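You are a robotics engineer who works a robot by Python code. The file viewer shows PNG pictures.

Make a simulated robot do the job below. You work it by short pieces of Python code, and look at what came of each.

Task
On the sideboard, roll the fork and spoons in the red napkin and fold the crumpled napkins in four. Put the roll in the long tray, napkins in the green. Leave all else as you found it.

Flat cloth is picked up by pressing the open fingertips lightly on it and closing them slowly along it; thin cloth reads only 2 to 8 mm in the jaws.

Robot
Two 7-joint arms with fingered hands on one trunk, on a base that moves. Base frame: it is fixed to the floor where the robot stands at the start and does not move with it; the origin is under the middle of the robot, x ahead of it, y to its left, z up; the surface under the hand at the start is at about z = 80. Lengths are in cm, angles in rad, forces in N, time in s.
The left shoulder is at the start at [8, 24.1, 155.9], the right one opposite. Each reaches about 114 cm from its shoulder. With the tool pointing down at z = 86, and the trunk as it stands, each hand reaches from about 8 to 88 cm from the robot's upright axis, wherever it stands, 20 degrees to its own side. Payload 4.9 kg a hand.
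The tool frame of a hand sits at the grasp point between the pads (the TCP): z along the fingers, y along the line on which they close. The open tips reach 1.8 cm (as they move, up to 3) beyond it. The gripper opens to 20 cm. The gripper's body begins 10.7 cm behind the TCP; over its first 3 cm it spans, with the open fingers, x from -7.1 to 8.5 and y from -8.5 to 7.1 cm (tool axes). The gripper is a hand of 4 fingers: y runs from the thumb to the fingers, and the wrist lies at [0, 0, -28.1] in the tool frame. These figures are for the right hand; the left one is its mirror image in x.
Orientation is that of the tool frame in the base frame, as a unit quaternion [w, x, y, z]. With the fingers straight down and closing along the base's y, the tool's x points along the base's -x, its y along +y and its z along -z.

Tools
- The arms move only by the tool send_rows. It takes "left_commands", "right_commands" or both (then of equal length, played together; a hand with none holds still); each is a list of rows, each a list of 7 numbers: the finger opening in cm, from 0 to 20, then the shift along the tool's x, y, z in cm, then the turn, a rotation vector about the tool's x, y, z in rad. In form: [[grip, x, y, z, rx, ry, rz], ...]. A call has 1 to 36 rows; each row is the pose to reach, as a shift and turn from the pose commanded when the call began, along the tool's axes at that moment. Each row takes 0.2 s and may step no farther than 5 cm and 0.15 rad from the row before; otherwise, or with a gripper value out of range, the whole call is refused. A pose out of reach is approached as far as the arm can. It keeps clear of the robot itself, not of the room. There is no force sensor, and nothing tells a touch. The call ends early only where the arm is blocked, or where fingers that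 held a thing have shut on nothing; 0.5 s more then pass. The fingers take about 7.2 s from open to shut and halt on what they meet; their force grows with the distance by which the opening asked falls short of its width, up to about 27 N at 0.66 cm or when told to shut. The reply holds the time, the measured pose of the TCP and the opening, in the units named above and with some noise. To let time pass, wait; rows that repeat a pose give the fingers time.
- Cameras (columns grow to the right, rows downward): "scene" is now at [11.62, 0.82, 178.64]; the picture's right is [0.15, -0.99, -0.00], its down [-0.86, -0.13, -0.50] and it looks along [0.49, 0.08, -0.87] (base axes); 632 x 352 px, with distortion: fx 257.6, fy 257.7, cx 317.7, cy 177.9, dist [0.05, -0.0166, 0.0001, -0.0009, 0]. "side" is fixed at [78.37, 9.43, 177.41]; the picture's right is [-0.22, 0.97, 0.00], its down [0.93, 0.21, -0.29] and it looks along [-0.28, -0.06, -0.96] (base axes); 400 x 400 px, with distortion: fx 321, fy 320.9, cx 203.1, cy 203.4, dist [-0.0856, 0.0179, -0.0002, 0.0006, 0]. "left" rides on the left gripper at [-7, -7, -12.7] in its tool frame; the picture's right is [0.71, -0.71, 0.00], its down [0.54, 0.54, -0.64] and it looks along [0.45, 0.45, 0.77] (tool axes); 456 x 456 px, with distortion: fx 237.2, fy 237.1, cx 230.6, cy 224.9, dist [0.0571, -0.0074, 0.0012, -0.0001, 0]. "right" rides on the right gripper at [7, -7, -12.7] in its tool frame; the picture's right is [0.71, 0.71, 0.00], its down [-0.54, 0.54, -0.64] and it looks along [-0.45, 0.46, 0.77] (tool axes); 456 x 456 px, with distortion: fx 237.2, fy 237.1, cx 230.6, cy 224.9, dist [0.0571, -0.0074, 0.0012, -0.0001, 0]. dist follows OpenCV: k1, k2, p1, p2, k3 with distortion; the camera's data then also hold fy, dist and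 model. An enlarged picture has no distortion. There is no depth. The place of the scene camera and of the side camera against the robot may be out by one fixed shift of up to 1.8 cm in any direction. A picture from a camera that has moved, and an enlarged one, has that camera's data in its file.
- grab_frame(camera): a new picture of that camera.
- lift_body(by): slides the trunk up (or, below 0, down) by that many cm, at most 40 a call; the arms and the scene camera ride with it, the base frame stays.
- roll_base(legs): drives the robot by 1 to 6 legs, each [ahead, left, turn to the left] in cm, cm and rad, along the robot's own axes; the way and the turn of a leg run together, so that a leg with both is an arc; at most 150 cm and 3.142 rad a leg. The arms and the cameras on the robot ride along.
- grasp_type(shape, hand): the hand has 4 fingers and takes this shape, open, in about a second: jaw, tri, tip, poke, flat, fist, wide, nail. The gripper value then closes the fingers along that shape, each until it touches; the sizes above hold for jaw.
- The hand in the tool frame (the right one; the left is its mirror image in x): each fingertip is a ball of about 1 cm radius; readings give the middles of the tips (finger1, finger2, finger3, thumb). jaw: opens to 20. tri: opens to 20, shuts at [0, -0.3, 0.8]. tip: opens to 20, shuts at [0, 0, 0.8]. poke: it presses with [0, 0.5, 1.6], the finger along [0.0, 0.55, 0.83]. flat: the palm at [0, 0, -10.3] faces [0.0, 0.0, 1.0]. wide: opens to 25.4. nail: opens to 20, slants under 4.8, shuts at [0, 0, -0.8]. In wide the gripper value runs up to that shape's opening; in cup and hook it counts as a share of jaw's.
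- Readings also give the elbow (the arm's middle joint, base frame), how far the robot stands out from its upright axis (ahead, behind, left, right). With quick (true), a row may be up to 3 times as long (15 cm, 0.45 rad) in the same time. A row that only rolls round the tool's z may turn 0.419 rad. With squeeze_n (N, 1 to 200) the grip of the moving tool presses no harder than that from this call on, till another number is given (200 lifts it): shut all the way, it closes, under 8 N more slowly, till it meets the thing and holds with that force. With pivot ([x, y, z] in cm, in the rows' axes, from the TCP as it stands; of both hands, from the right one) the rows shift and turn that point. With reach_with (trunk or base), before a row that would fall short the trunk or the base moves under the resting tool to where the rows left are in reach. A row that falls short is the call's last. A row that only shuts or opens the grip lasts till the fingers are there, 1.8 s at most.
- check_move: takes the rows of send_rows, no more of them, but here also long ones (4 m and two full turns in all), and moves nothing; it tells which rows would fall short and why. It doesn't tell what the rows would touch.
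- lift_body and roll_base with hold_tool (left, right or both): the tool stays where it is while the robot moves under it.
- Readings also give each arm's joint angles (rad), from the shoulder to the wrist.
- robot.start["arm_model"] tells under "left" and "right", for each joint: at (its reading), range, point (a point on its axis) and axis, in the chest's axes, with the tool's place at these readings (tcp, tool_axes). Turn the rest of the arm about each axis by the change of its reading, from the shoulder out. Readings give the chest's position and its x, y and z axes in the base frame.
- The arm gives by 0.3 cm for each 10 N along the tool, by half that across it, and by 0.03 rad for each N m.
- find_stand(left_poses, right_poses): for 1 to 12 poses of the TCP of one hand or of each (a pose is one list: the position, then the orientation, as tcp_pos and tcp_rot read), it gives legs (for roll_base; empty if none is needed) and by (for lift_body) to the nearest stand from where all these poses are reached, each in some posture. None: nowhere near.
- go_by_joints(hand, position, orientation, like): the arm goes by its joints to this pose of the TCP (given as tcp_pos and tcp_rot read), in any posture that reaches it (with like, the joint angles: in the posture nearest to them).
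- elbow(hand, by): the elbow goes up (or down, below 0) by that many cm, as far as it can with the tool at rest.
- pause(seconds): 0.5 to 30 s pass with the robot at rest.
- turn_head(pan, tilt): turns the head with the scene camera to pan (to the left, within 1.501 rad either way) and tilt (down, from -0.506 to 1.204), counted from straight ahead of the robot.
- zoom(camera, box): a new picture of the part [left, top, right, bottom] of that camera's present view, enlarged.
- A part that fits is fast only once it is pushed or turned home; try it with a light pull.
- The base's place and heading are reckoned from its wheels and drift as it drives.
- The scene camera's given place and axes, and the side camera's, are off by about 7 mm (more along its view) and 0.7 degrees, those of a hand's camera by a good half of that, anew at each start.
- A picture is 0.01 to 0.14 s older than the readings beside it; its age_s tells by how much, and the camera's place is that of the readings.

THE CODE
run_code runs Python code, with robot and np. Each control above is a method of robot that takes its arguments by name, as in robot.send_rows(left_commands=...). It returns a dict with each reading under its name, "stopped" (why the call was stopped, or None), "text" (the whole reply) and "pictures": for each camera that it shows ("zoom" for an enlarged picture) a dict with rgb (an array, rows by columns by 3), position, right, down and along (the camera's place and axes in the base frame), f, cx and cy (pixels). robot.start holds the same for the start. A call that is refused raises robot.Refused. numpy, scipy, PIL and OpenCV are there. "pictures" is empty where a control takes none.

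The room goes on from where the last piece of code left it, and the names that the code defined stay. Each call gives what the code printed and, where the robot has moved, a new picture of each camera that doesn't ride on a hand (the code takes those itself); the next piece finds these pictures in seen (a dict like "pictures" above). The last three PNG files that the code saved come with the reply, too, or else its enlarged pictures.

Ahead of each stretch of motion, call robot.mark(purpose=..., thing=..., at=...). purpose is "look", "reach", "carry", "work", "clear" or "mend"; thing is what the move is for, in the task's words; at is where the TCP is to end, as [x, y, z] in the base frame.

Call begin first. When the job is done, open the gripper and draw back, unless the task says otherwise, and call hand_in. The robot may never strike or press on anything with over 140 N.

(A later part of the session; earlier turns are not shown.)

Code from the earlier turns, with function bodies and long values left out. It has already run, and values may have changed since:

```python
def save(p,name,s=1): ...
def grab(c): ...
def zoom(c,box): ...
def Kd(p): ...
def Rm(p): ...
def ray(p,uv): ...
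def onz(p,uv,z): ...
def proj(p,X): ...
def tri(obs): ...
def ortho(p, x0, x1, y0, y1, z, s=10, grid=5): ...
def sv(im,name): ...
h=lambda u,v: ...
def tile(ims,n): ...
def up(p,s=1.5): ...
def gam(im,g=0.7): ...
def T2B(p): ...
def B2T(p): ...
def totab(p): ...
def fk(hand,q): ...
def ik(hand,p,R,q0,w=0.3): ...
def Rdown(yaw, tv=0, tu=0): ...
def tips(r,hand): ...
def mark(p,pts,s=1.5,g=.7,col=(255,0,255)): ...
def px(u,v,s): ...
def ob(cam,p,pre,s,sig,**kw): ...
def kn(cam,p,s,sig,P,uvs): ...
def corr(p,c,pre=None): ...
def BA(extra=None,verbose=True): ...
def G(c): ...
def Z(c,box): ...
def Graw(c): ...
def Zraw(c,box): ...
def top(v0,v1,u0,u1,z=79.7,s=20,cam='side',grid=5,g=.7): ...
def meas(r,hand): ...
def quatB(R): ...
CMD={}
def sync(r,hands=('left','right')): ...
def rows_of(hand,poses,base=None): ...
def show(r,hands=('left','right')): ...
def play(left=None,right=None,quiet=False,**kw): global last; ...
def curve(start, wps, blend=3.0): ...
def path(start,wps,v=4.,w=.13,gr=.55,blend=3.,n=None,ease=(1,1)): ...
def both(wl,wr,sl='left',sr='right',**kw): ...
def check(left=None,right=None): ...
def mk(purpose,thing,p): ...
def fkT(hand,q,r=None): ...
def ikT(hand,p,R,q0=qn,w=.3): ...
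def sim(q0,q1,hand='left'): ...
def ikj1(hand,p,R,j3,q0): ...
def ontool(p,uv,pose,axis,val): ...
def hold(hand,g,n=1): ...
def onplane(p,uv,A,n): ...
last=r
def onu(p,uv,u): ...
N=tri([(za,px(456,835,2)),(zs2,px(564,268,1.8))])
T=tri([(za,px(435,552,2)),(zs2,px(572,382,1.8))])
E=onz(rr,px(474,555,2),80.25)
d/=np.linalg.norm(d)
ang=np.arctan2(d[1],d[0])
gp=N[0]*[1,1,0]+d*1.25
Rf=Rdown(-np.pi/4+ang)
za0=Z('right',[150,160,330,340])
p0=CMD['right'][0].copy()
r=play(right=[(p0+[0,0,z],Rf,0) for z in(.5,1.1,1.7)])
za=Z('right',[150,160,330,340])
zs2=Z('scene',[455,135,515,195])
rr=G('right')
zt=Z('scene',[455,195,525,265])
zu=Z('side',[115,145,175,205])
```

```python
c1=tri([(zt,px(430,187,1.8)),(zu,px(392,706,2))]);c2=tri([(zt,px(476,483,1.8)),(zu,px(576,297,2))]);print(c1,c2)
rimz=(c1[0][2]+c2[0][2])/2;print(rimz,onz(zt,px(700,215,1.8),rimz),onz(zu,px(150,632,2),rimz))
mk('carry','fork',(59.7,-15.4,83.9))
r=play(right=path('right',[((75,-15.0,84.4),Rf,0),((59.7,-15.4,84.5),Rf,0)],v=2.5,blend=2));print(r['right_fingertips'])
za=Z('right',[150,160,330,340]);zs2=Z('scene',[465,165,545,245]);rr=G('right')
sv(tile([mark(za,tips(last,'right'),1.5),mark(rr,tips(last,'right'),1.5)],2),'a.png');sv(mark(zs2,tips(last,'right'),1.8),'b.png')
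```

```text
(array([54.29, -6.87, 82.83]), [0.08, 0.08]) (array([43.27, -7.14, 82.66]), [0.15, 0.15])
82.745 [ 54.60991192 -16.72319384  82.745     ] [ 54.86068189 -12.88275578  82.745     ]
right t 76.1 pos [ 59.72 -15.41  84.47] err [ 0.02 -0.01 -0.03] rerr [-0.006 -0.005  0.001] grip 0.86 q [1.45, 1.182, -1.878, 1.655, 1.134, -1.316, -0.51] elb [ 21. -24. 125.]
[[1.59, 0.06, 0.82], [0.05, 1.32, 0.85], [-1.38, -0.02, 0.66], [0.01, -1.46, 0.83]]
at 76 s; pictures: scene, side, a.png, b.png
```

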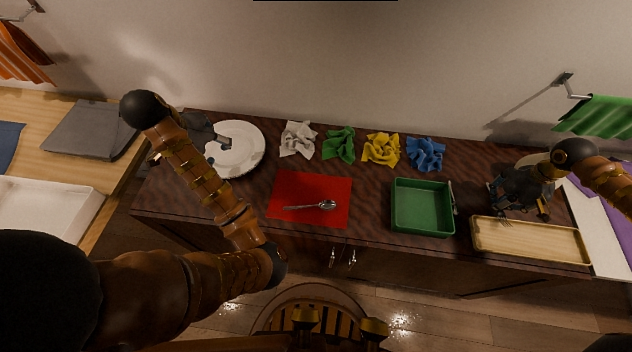

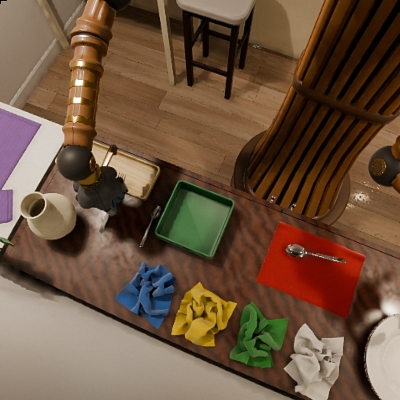

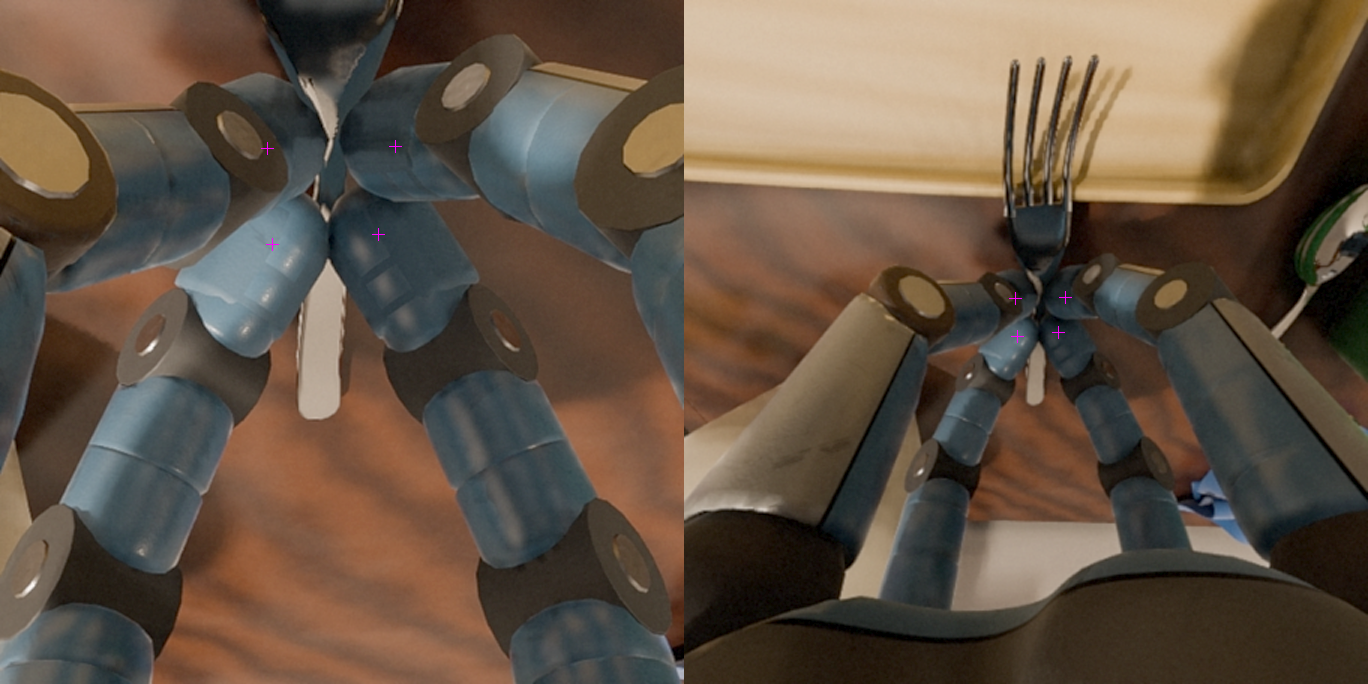

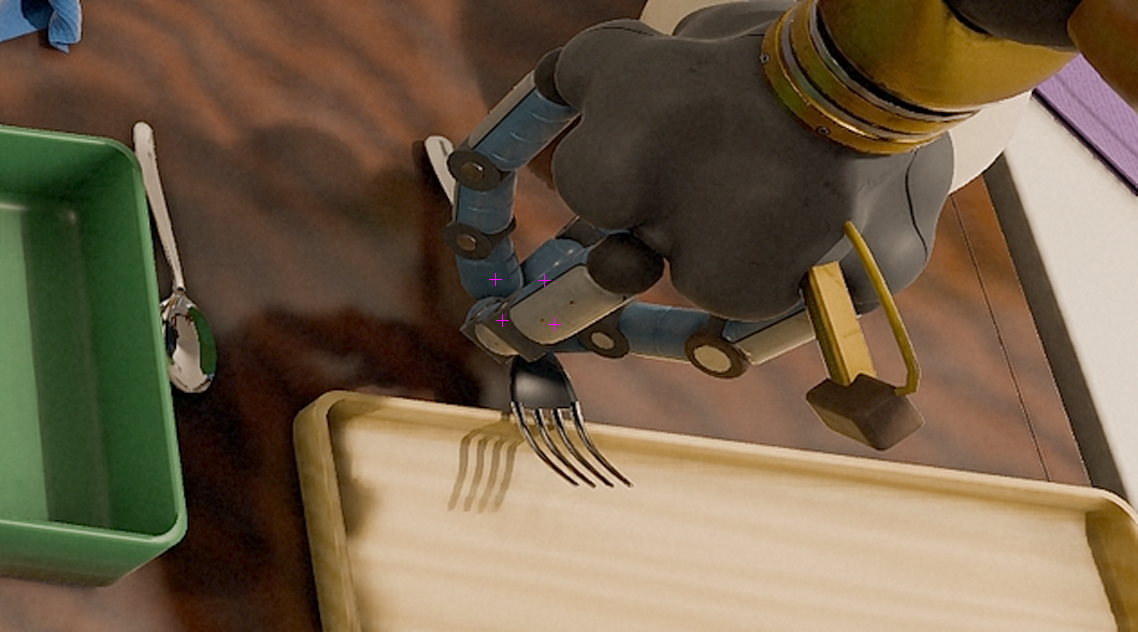

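```python
r=play(right=[(np.array([59.7,-15.4,84.15]),Rf,0),(np.array([59.7,-15.4,84.0]),Rf,0)],quiet=True)
r=play(right=hold('right',2.6),quiet=True)
mk('reach','fork',(59.9,-15.4,83.45))
Rf2=Rdown(-np.pi/4+ang,tv=.22)
r=play(right=path('right',[((59.95,-15.4,83.45),Rf2,2.6)],v=.5,w=.1));print(r['right_fingertips'])
za=Z('right',[140,100,340,340]);zs2=Z('scene',[470,170,540,230]);rr=G('right')
sv(mark(za,tips(last,'right'),2),'a.png');sv(mark(zs2,tips(last,'right'),1.8),'b.png')
```

```text
right t 79.5 pos [ 59.98 -15.41  83.51] err [ 0.03 -0.01  0.06] rerr [ 0.001 -0.003 -0.   ] grip 2.65 q [1.281, 1.199, -1.862, 1.447, 1.278, -1.459, -0.564] elb [ 27. -22. 126.]
[[2.29, 0.05, 0.78], [0.07, 2.29, 0.76], [-2.31, 0.04, 0.9], [-0.02, -2.27, 0.81]]
at 80 s; pictures: scene, side, a.png, b.png
```

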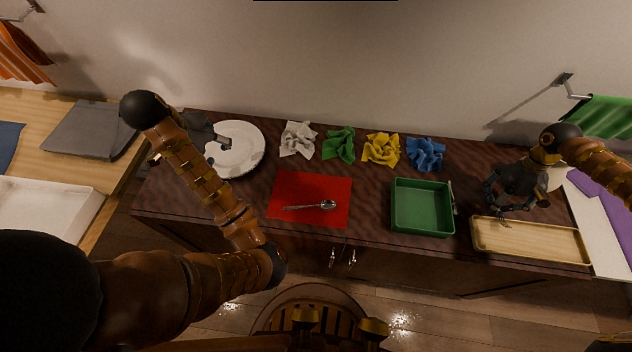

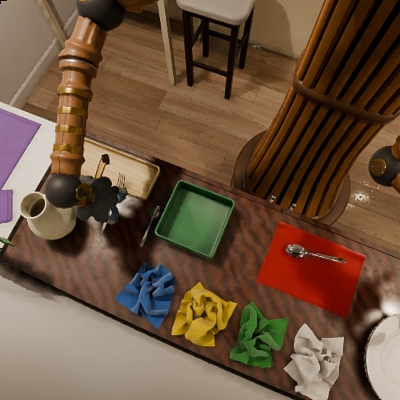

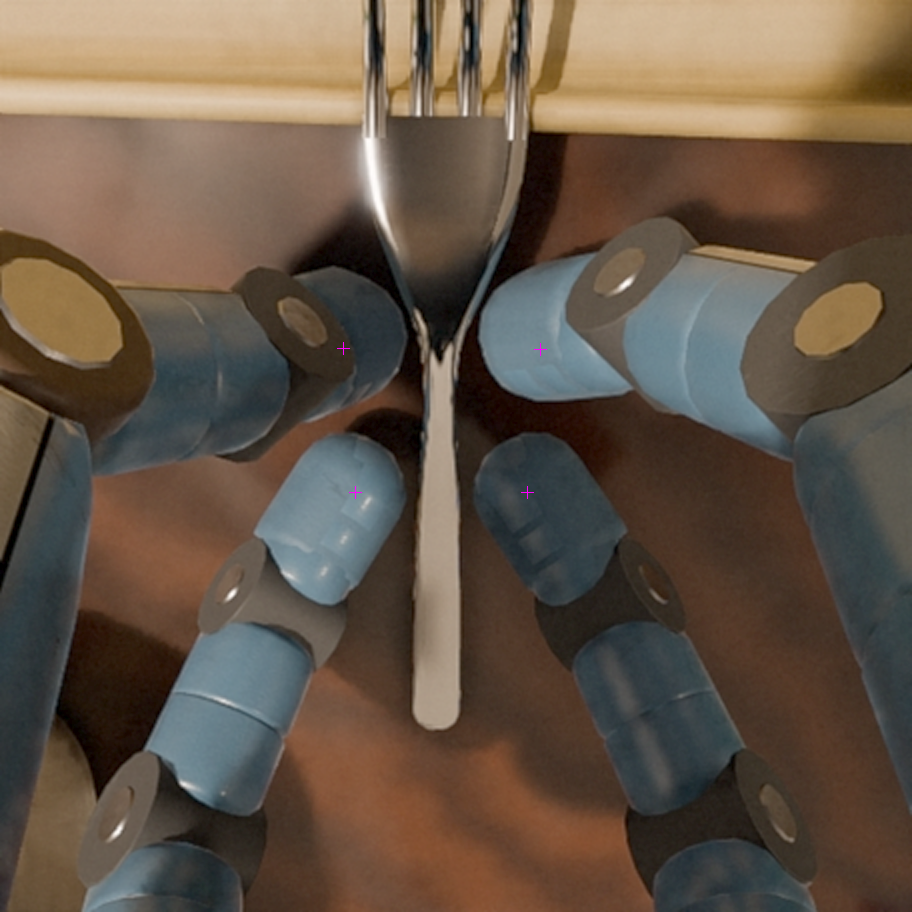

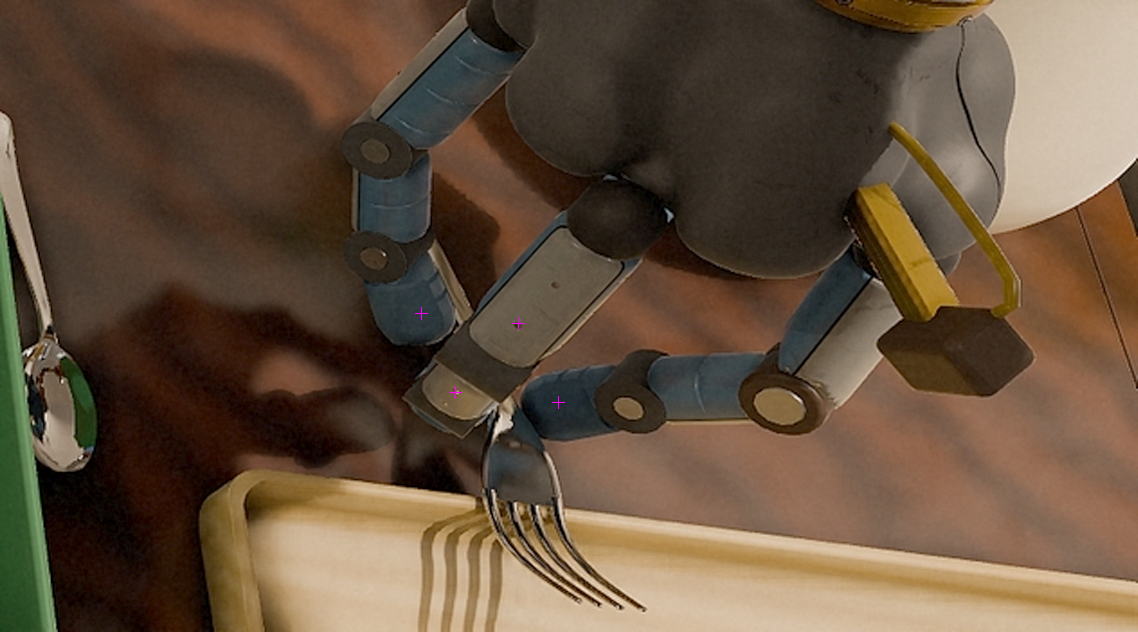

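```python
ps=meas(last,'right')
Nn=tri([(za,px(440,352,2)),(zs2,px(503,402,1.8))]);Tt=tri([(za,px(446,117,2)),(zs2,px(524,503,1.8))]);print(Nn,Tt,tips(last,'right').round(2))
print('neck in tool',(ps[1].T@(Nn[0]-ps[0])).round(2))
r=play(right=hold('right',0,1),squeeze_n=3);print(r['right_fingertips'])
mk('carry','fork',(51.4,47.7,82.8))
p0=CMD['right'][0].copy()
r=play(right=path('right',[(p0+[0,0,3],Rdown(-np.pi/4+ang,tv=.1),0)],v=.9));print(r['right_fingertips'])
za=Z('right',[140,100,340,340]);zs2=Z('scene',[470,160,550,230])
sv(mark(za,tips(last,'right'),2),'a.png');sv(mark(zs2,tips(last,'right'),1.8),'b.png')
```

```text
(array([ 58.3 , -15.5 ,  82.83]), [0.11, 0.11]) (array([ 54.7 , -15.54,  82.75]), [0.04, 0.04]) [[ 58.19 -13.83  83.11]
 [ 61.27 -13.67  82.45]
 [ 61.47 -16.94  82.26]
 [ 58.32 -17.1   83.04]]
neck in tool [ 1.04 -1.07  1.02]
right t 80.7 pos [ 59.97 -15.41  83.44] err [ 0.02 -0.01 -0.01] rerr [ 0.001 -0.005 -0.   ] grip 1.25 q [1.281, 1.199, -1.864, 1.447, 1.276, -1.457, -0.564] elb [ 27. -22. 125.]
[[1.6, 0.03, 0.86], [0.08, 1.57, 0.79], [-1.48, -0.09, 0.81], [-0.05, -1.63, 0.82]]
right t 82.4 pos [ 60.   -15.41  86.49] err [ 0.05 -0.01  0.04] rerr [ 0.002 -0.002  0.002] grip 1.33 q [1.381, 1.216, -1.845, 1.599, 1.227, -1.414, -0.524] elb [ 23. -24. 126.]
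[[1.58, 0.0, 0.83], [0.15, 1.65, 0.77], [-1.48, -0.09, 0.81], [-0.05, -1.63, 0.82]]
at 82 s; pictures: scene, side, a.png, b.png
```

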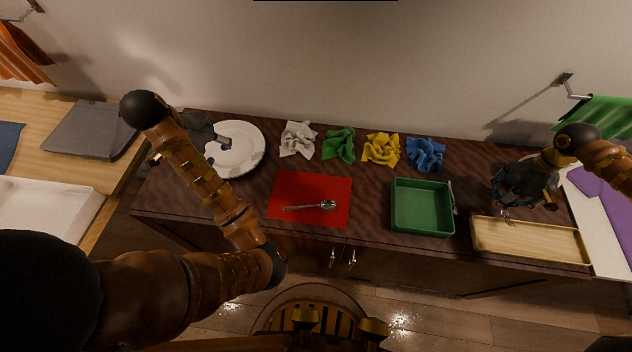

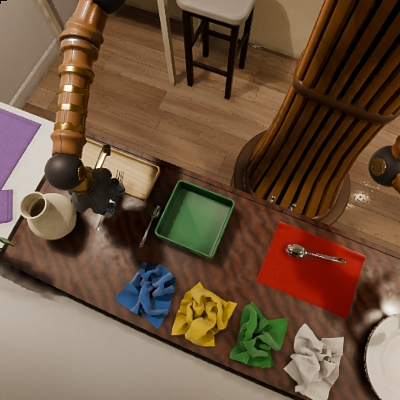

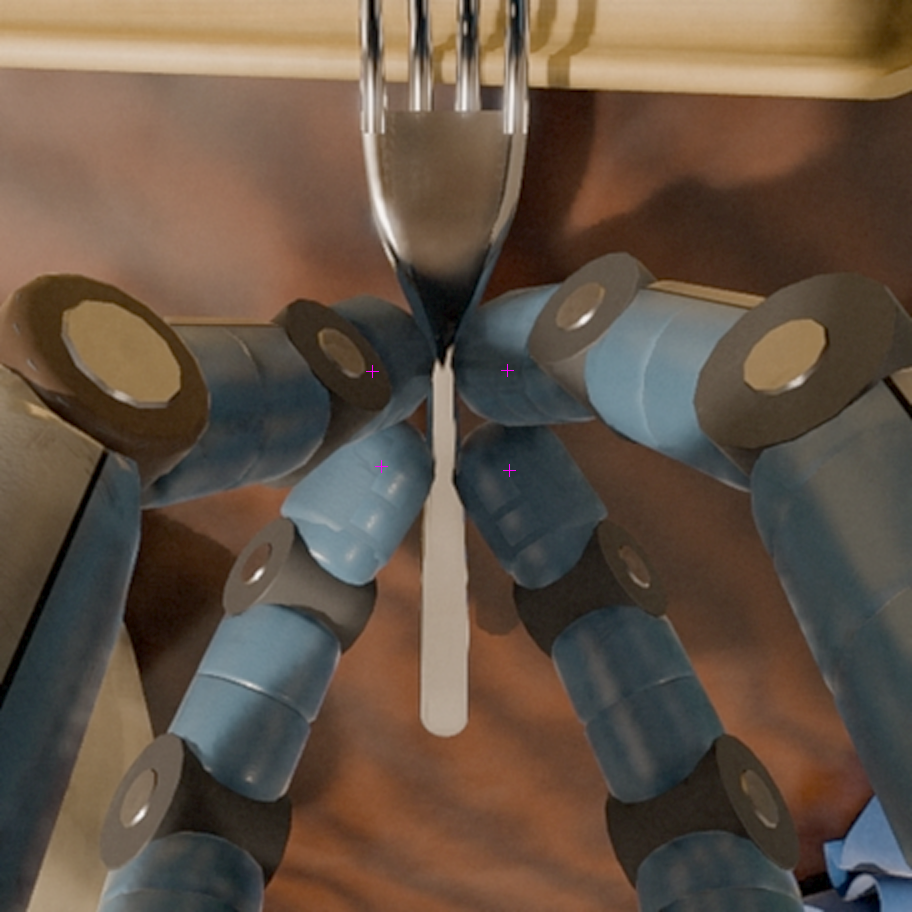

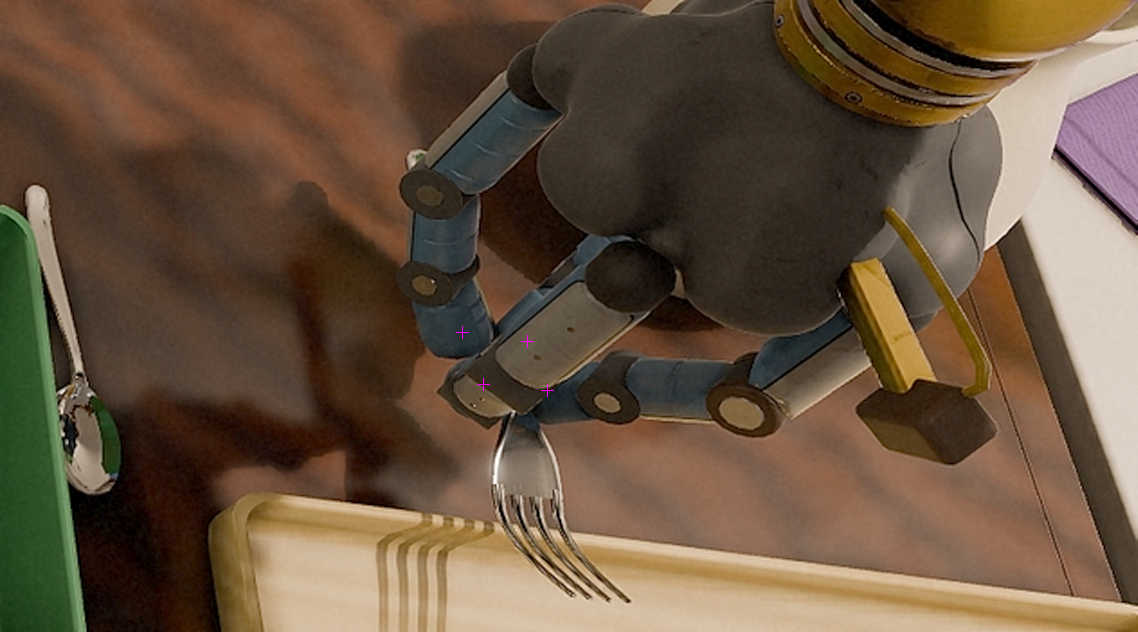

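```python
Rp=Rdown(-3*np.pi/4+.057,tu=.08)
mk('carry','fork',(51.3,48.3,83.7))
pa=path('right',[((60,-14,91),Rdown(-np.pi/4+ang-.1,tv=.05),0),((53,38,91),Rdown(-3*np.pi/4+.2,tu=.05),0),((51.3,48.3,89),Rp,0),((51.3,48.3,84.6),Rp,0)],v=[2,3.5,3,1.8],blend=4,ease=(1.5,1.5));check(right=pa)
r=play(right=pa);print(r['right_fingertips'])
za=G('right');zs2=Z('scene',[255,140,375,240])
sv(mark(za,tips(last,'right'),2),'a.png');sv(mark(zs2,tips(last,'right'),1.8),'b.png');sv(top(38,70,28,68,s=22),'c.png')
```

```text
every row is in reach
right fingertips at the last pose, as now bent (base frame): [[59.9, 39.9, 83.6], [59.8, 37.6, 83.8], [57.4, 38.0, 83.7], [57.6, 40.1, 83.6]]
right t 88.8 pos [51.29 48.24 84.44] err [-0.01 -0.06 -0.16] rerr [-0.002  0.    -0.   ] grip 1.33 q [0.321, 0.876, -1.71, 1.792, 0.857, -1.688, 2.238] elb [ 45.   9. 114.]
[[1.58, 0.0, 0.83], [0.15, 1.65, 0.77], [-1.48, -0.09, 0.81], [-0.05, -1.63, 0.82]]
at 89 s; pictures: scene, side, a.png, b.png, c.png
```

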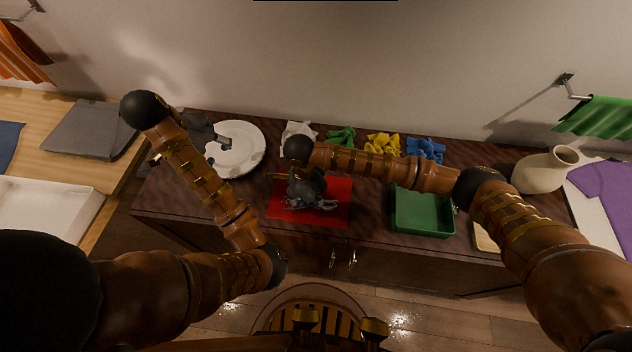

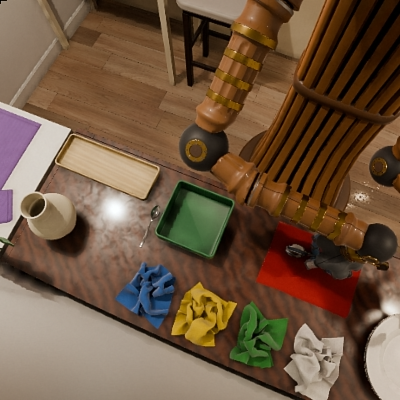

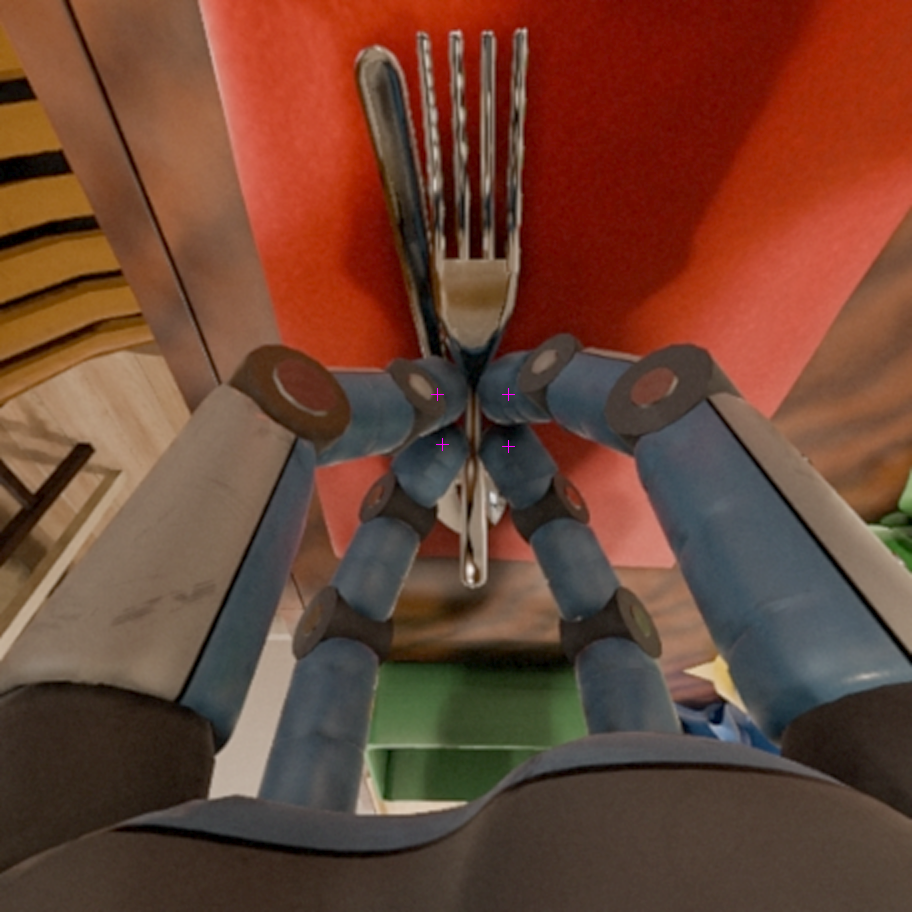

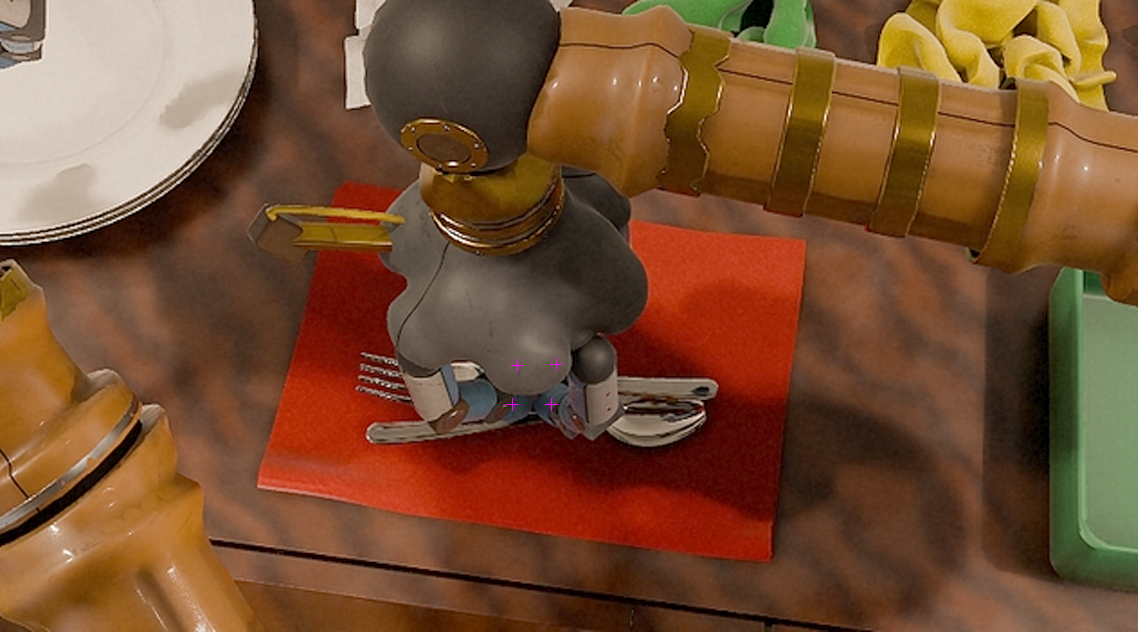

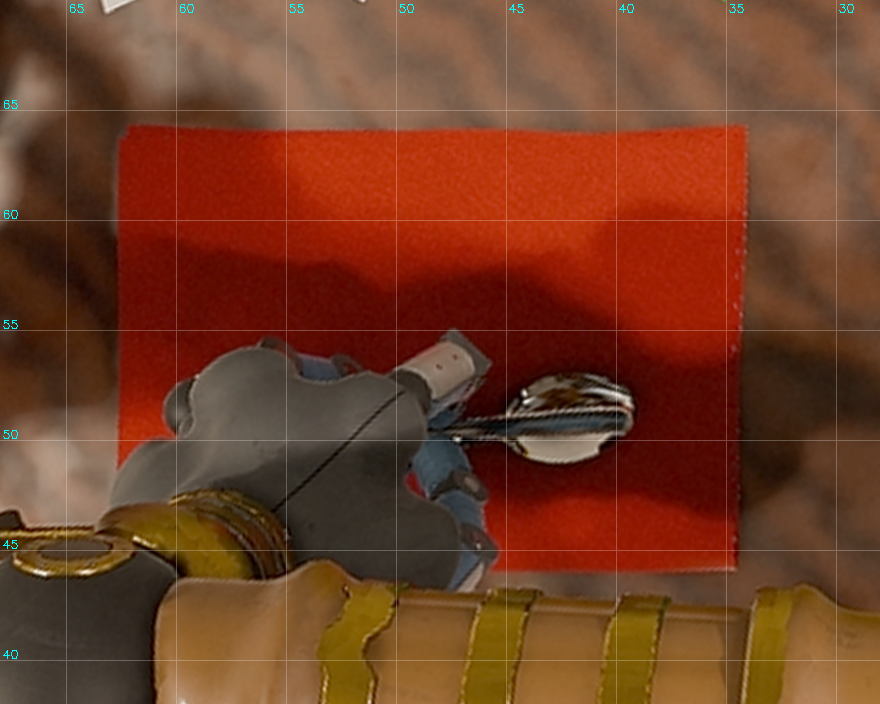

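```python
r=play(right=[(np.array([51.25,48.3,84.15]),Rp,0),(np.array([51.2,48.3,83.85]),Rp,0)],quiet=True)
mk('clear','fork',(51.2,48.3,88))
r=play(right=hold('right',2.8),quiet=True)
r=play(right=path('right',[((51.2,48,87.5),Rp,2.8)],v=2,ease=(1,0)),quiet=True)
Rd=Rdown(-np.pi/2,tv=.28)
off=Rd@np.array([0,1.65,.8]);print(off)
mk('reach','teaspoon',(66,-1.95,82.7))
r=play(right=path('right',[((53,43,92),Rdown(-2.2,tv=.05),2.5),((66,3,92),Rd,1.3),((66,-1.95,89),Rd,1.3),((66,-1.95,85),Rd,1.3)],v=[3,4,3,2],blend=5,ease=(0,1.5)));print(r['right_fingertips'])
sv(top(38,70,28,68,s=22),'c.png')
zs2=Z('scene',[420,150,500,220]);sv(mark(zs2,tips(last,'right'),1.8),'b.png')
rr=G('right');sv(mark(rr,tips(last,'right'),2),'a.png')
```

```text
[ 1.36465695e+00  3.66373598e-16 -1.22483117e+00]
right t 96.2 pos [66.07 -1.97 85.04] err [ 0.07 -0.02  0.04] rerr [-0.004 -0.003  0.004] grip 1.44 q [1.019, 1.164, -1.78, 1.401, 1.311, -1.562, 0.457] elb [ 36. -16. 124.]
[[1.69, -0.05, 0.83], [-0.01, 1.59, 0.8], [-1.55, 0.01, 0.77], [0.0, -1.61, 0.72]]
at 96 s; pictures: scene, side, c.png, b.png, a.png
```

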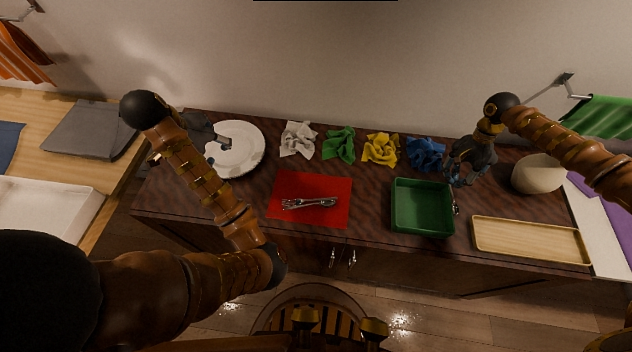

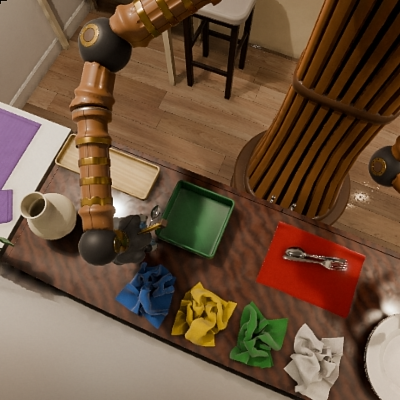

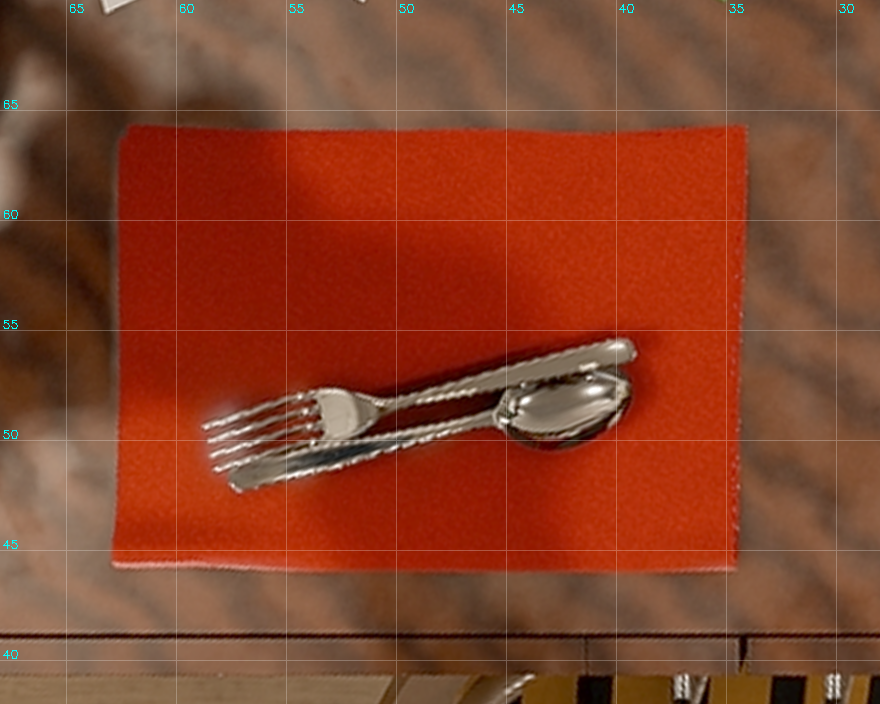

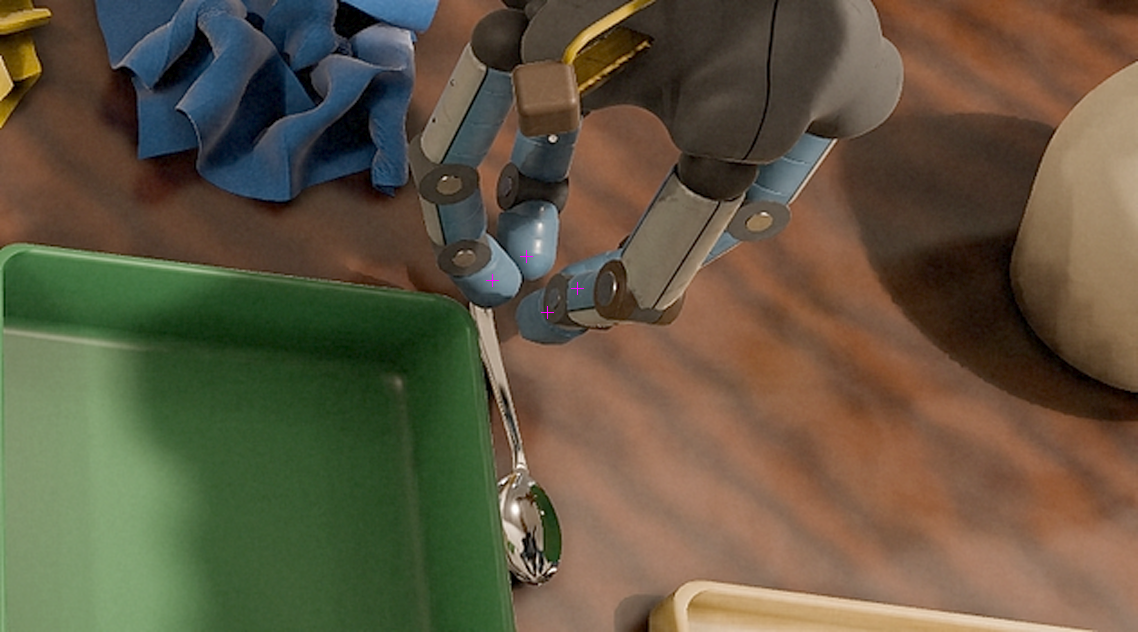

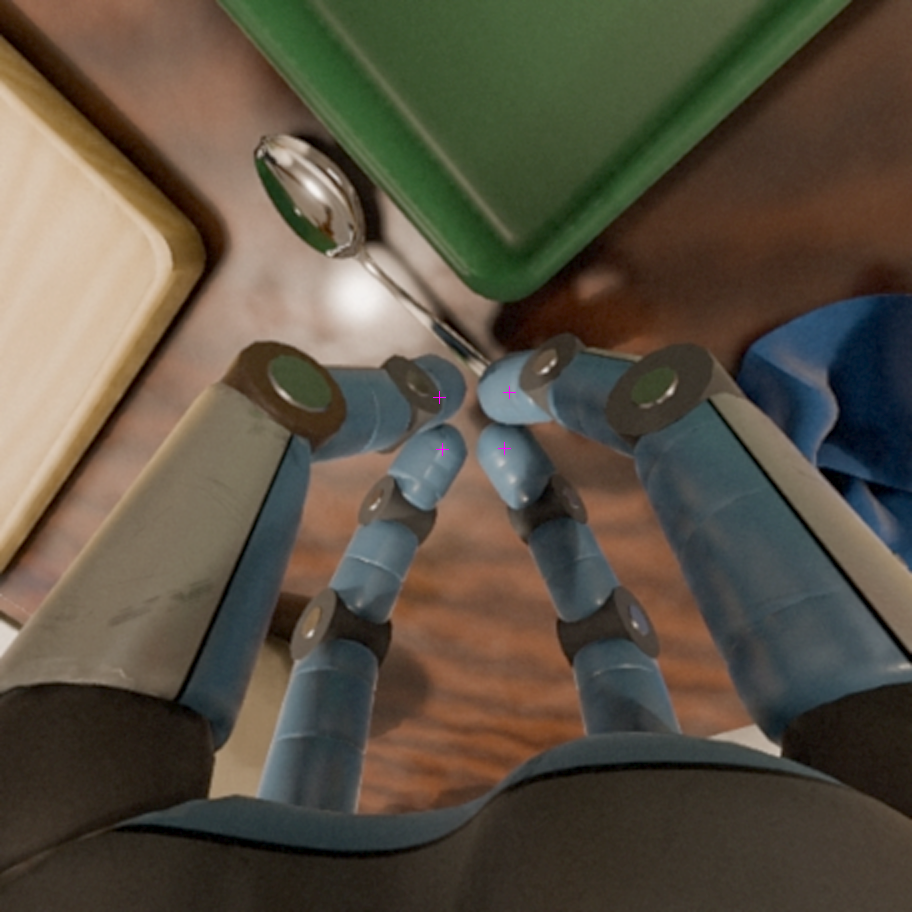

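```python
Jt=tri([(rr,px(360,254,2)),(zs2,px(521,470,1.8))]);print(Jt, onz(rr,px(475,362,2),80.8),onz(zs2,px(483,315,1.8),80.45))
r=play(right=path('right',[((65.95,-1.85,82.9),Rd,1.3),((65.95,-1.85,82.5),Rd,1.3)],v=[1,.3],blend=.1));print(tips(last,'right').round(2))
zs2=Z('scene',[430,160,490,220]);sv(mark(zs2,tips(last,'right'),1.5),'b.png')
rr=Z('right',[150,100,330,300]);sv(mark(rr,tips(last,'right'),1.5),'a.png')
```

```text
(array([59.08, -1.92, 81.44]), [0.0, 0.0]) [64.74665494 -1.68130286 80.8       ] [66.47029522 -1.68809417 80.45      ]
right t 97.6 pos [65.98 -1.89 82.55] err [ 0.03 -0.04  0.05] rerr [-0.004 -0.003  0.004] grip 1.44 q [1.009, 1.133, -1.789, 1.36, 1.286, -1.536, 0.44] elb [ 36. -16. 123.]
[[65.7  -0.2  81.76]
 [67.29 -1.9  81.35]
 [65.78 -3.44 81.81]
 [64.23 -1.9  82.3 ]]
at 98 s; pictures: scene, side, b.png, a.png
```

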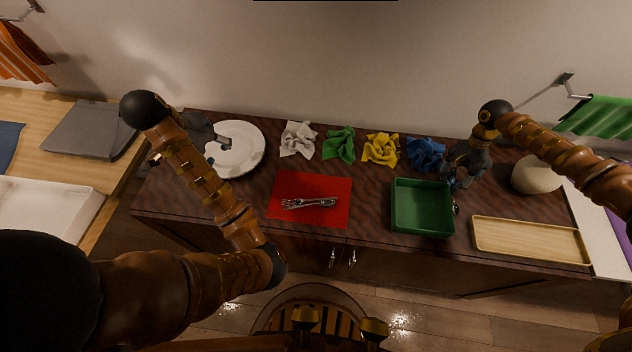

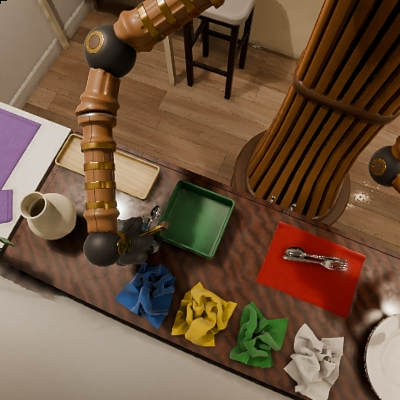

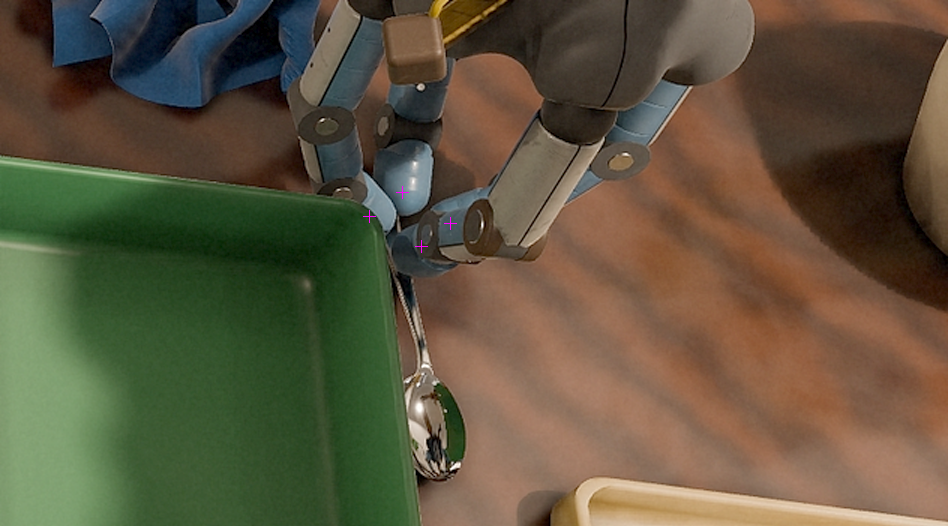

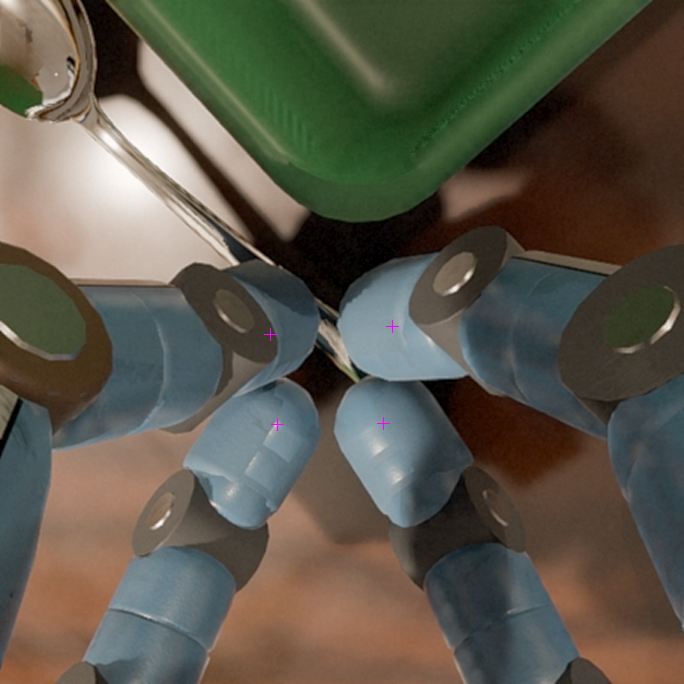

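```python
mk('work','teaspoon',(75,-9.5,82.3))
r=play(right=[(np.array([65.95,-1.8,82.3]),Rd,1.3)])
r=play(right=path('right',[((68.5,-5,82.3),Rd,1.3),((75,-9.5,82.3),Rd,1.3)],v=1.2,blend=3));print(tips(last,'right').round(2))
zs2=Z('scene',[425,135,505,215]);sv(mark(zs2,tips(last,'right'),1.8),'b.png')
rr=G('right');sv(mark(rr,tips(last,'right'),2),'a.png')
```

```text
right t 98.3 pos [65.98 -1.89 82.38] err [ 0.03 -0.09  0.08] rerr [-0.004 -0.003  0.004] grip 1.48 q [1.007, 1.131, -1.791, 1.356, 1.285, -1.534, 0.436] elb [ 36. -15. 123.]
right t 101.6 pos [75.09 -9.6  82.34] err [ 0.09 -0.1   0.04] rerr [-0.004 -0.003  0.004] grip 1.44 q [0.778, 1.162, -1.674, 0.824, 1.351, -1.497, 0.103] elb [ 44. -10. 125.]
[[ 74.81  -7.91  81.55]
 [ 76.53  -9.61  81.11]
 [ 74.9  -11.15  81.6 ]
 [ 73.35  -9.6   82.09]]
at 102 s; pictures: scene, side, b.png, a.png
```

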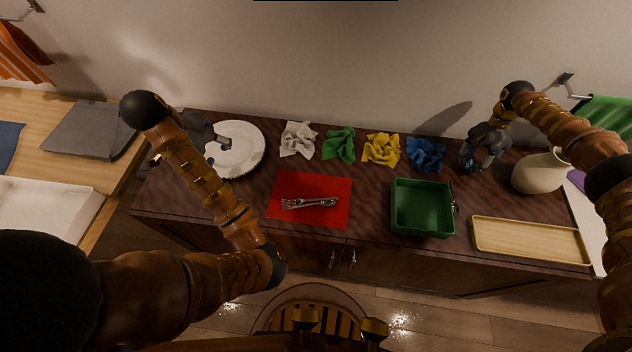

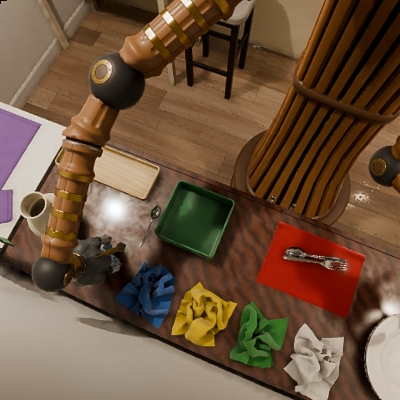

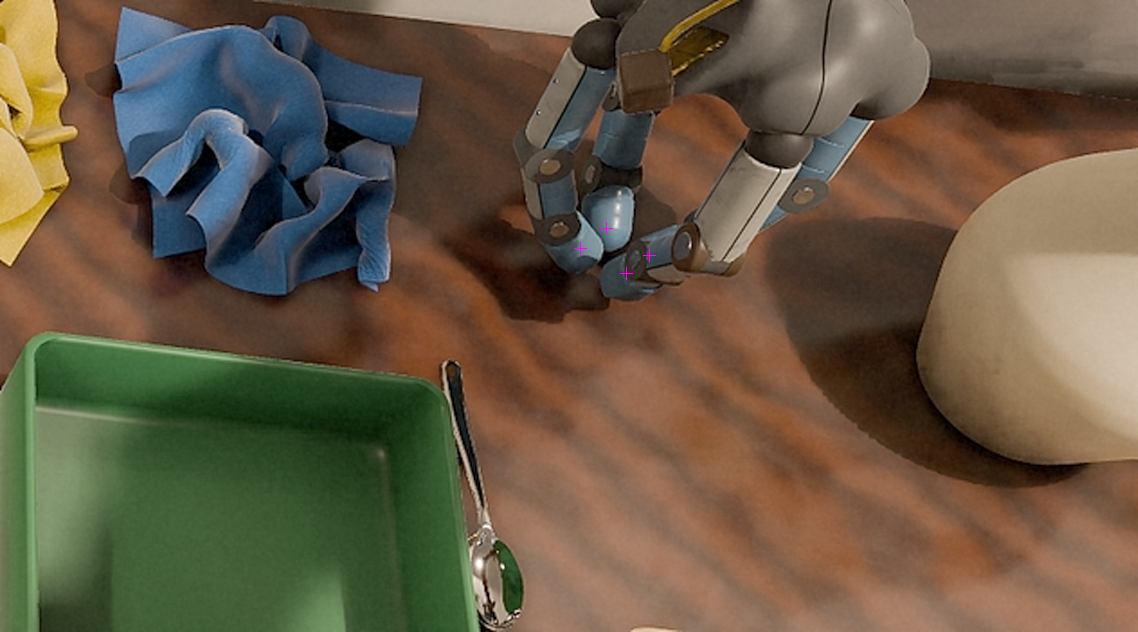

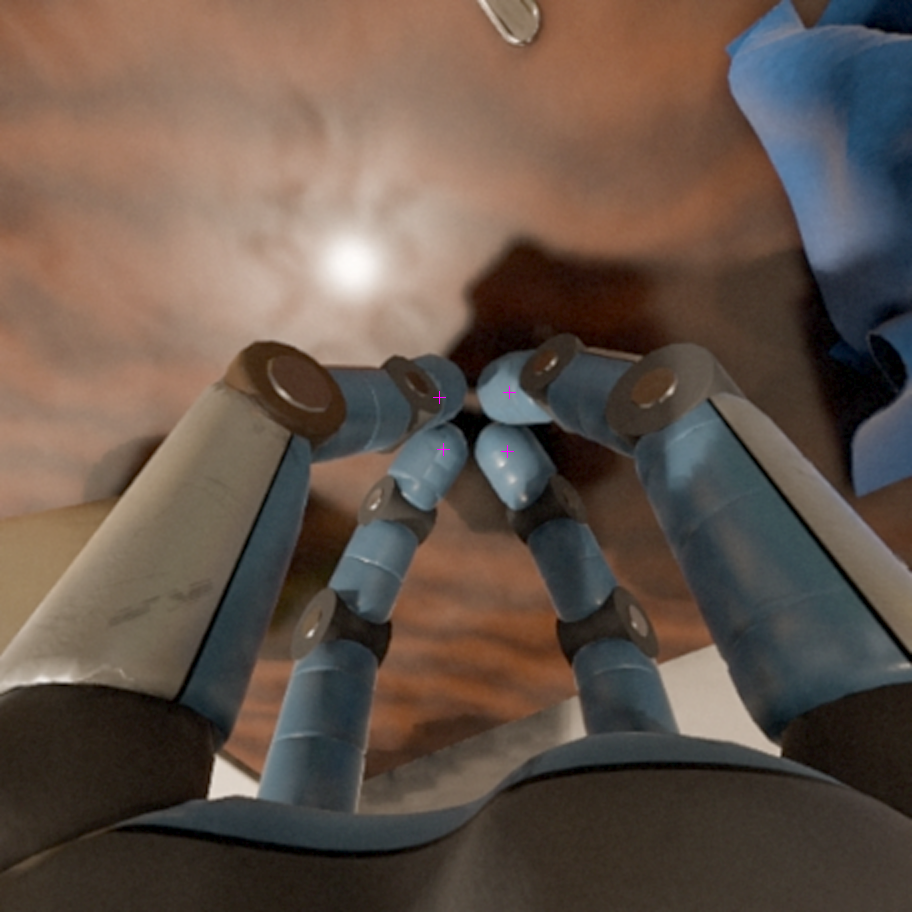

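```python
Et=tri([(rr,px(526,45,2)),(zs2,px(451,361,1.8))]);print(Et)
mk('mend','teaspoon',(65.9,-1.85,82.1))
e=Et[0]
pp=np.array([e[0]-2.35,e[1]-.03,0])
r=play(right=path('right',[((73,-8,83.6),Rd,1.3),(pp+[0,0,83.6],Rd,1.3),(pp+[0,0,82.0],Rd,1.3)],v=[1.5,2,.6],blend=1));print(tips(last,'right').round(2))
rr=Z('right',[150,100,330,300]);sv(mark(rr,tips(last,'right'),1.5),'a.png')
```

```text
(array([68.4 , -1.85, 80.23]), [0.08, 0.08])
right t 104.2 pos [66.2  -1.87 82.21] err [0.15 0.01 0.21] rerr [-0.003 -0.004  0.004] grip 1.44 q [1.002, 1.127, -1.787, 1.346, 1.281, -1.531, 0.431] elb [ 37. -15. 123.]
[[65.92 -0.19 81.42]
 [67.31 -1.83 81.27]
 [66.   -3.43 81.47]
 [64.45 -1.88 81.96]]
at 104 s; pictures: scene, side, a.png
```

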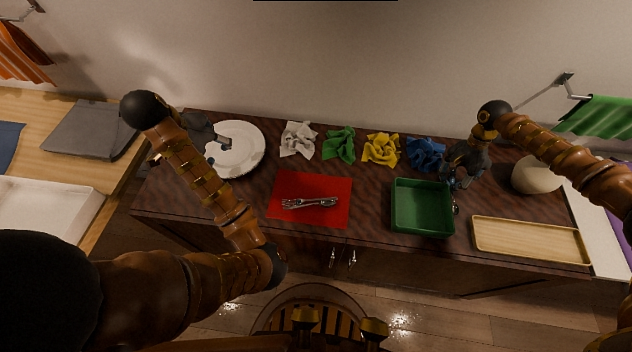

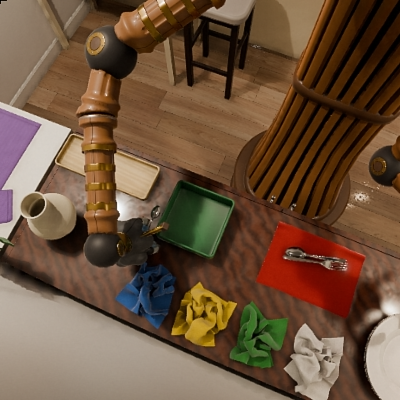

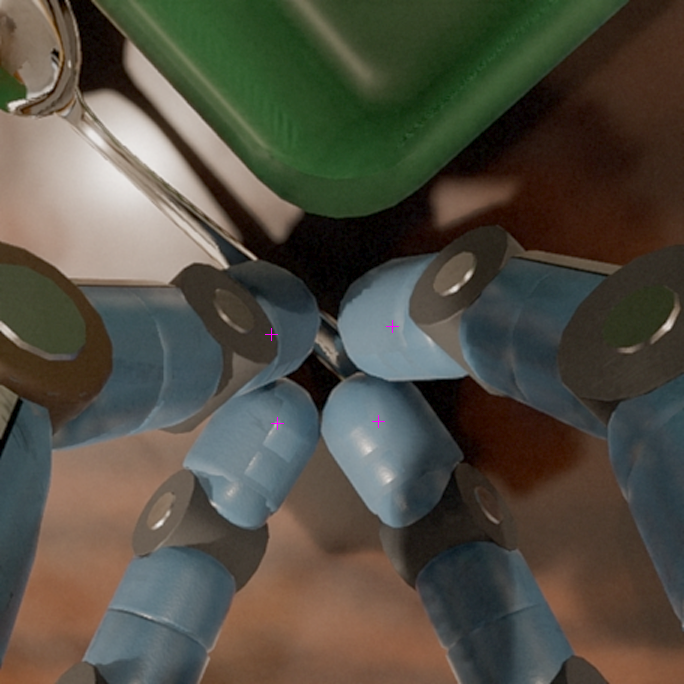

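```python
mk('work','teaspoon',(75,-9.5,82.1))
r=play(right=path('right',[((69.5,-4.2,82.05),Rd,1.3)],v=.8,ease=(1,0)));print(tips(last,'right').round(2))
zs2=Z('scene',[425,135,505,215]);sv(mark(zs2,tips(last,'right'),1.8),'b.png')
rr=G('right');sv(mark(rr,tips(last,'right'),1.5),'a.png')
```

```text
right t 105.9 pos [69.5  -4.1  82.25] err [-0.   0.1  0.2] rerr [-0.002  0.     0.003] grip 1.44 q [0.929, 1.147, -1.756, 1.187, 1.319, -1.517, 0.333] elb [ 39. -14. 124.]
[[69.22 -2.41 81.46]
 [70.8  -4.2  81.02]
 [69.3  -5.65 81.51]
 [67.75 -4.11 82.  ]]
at 106 s; pictures: scene, side, b.png, a.png
```

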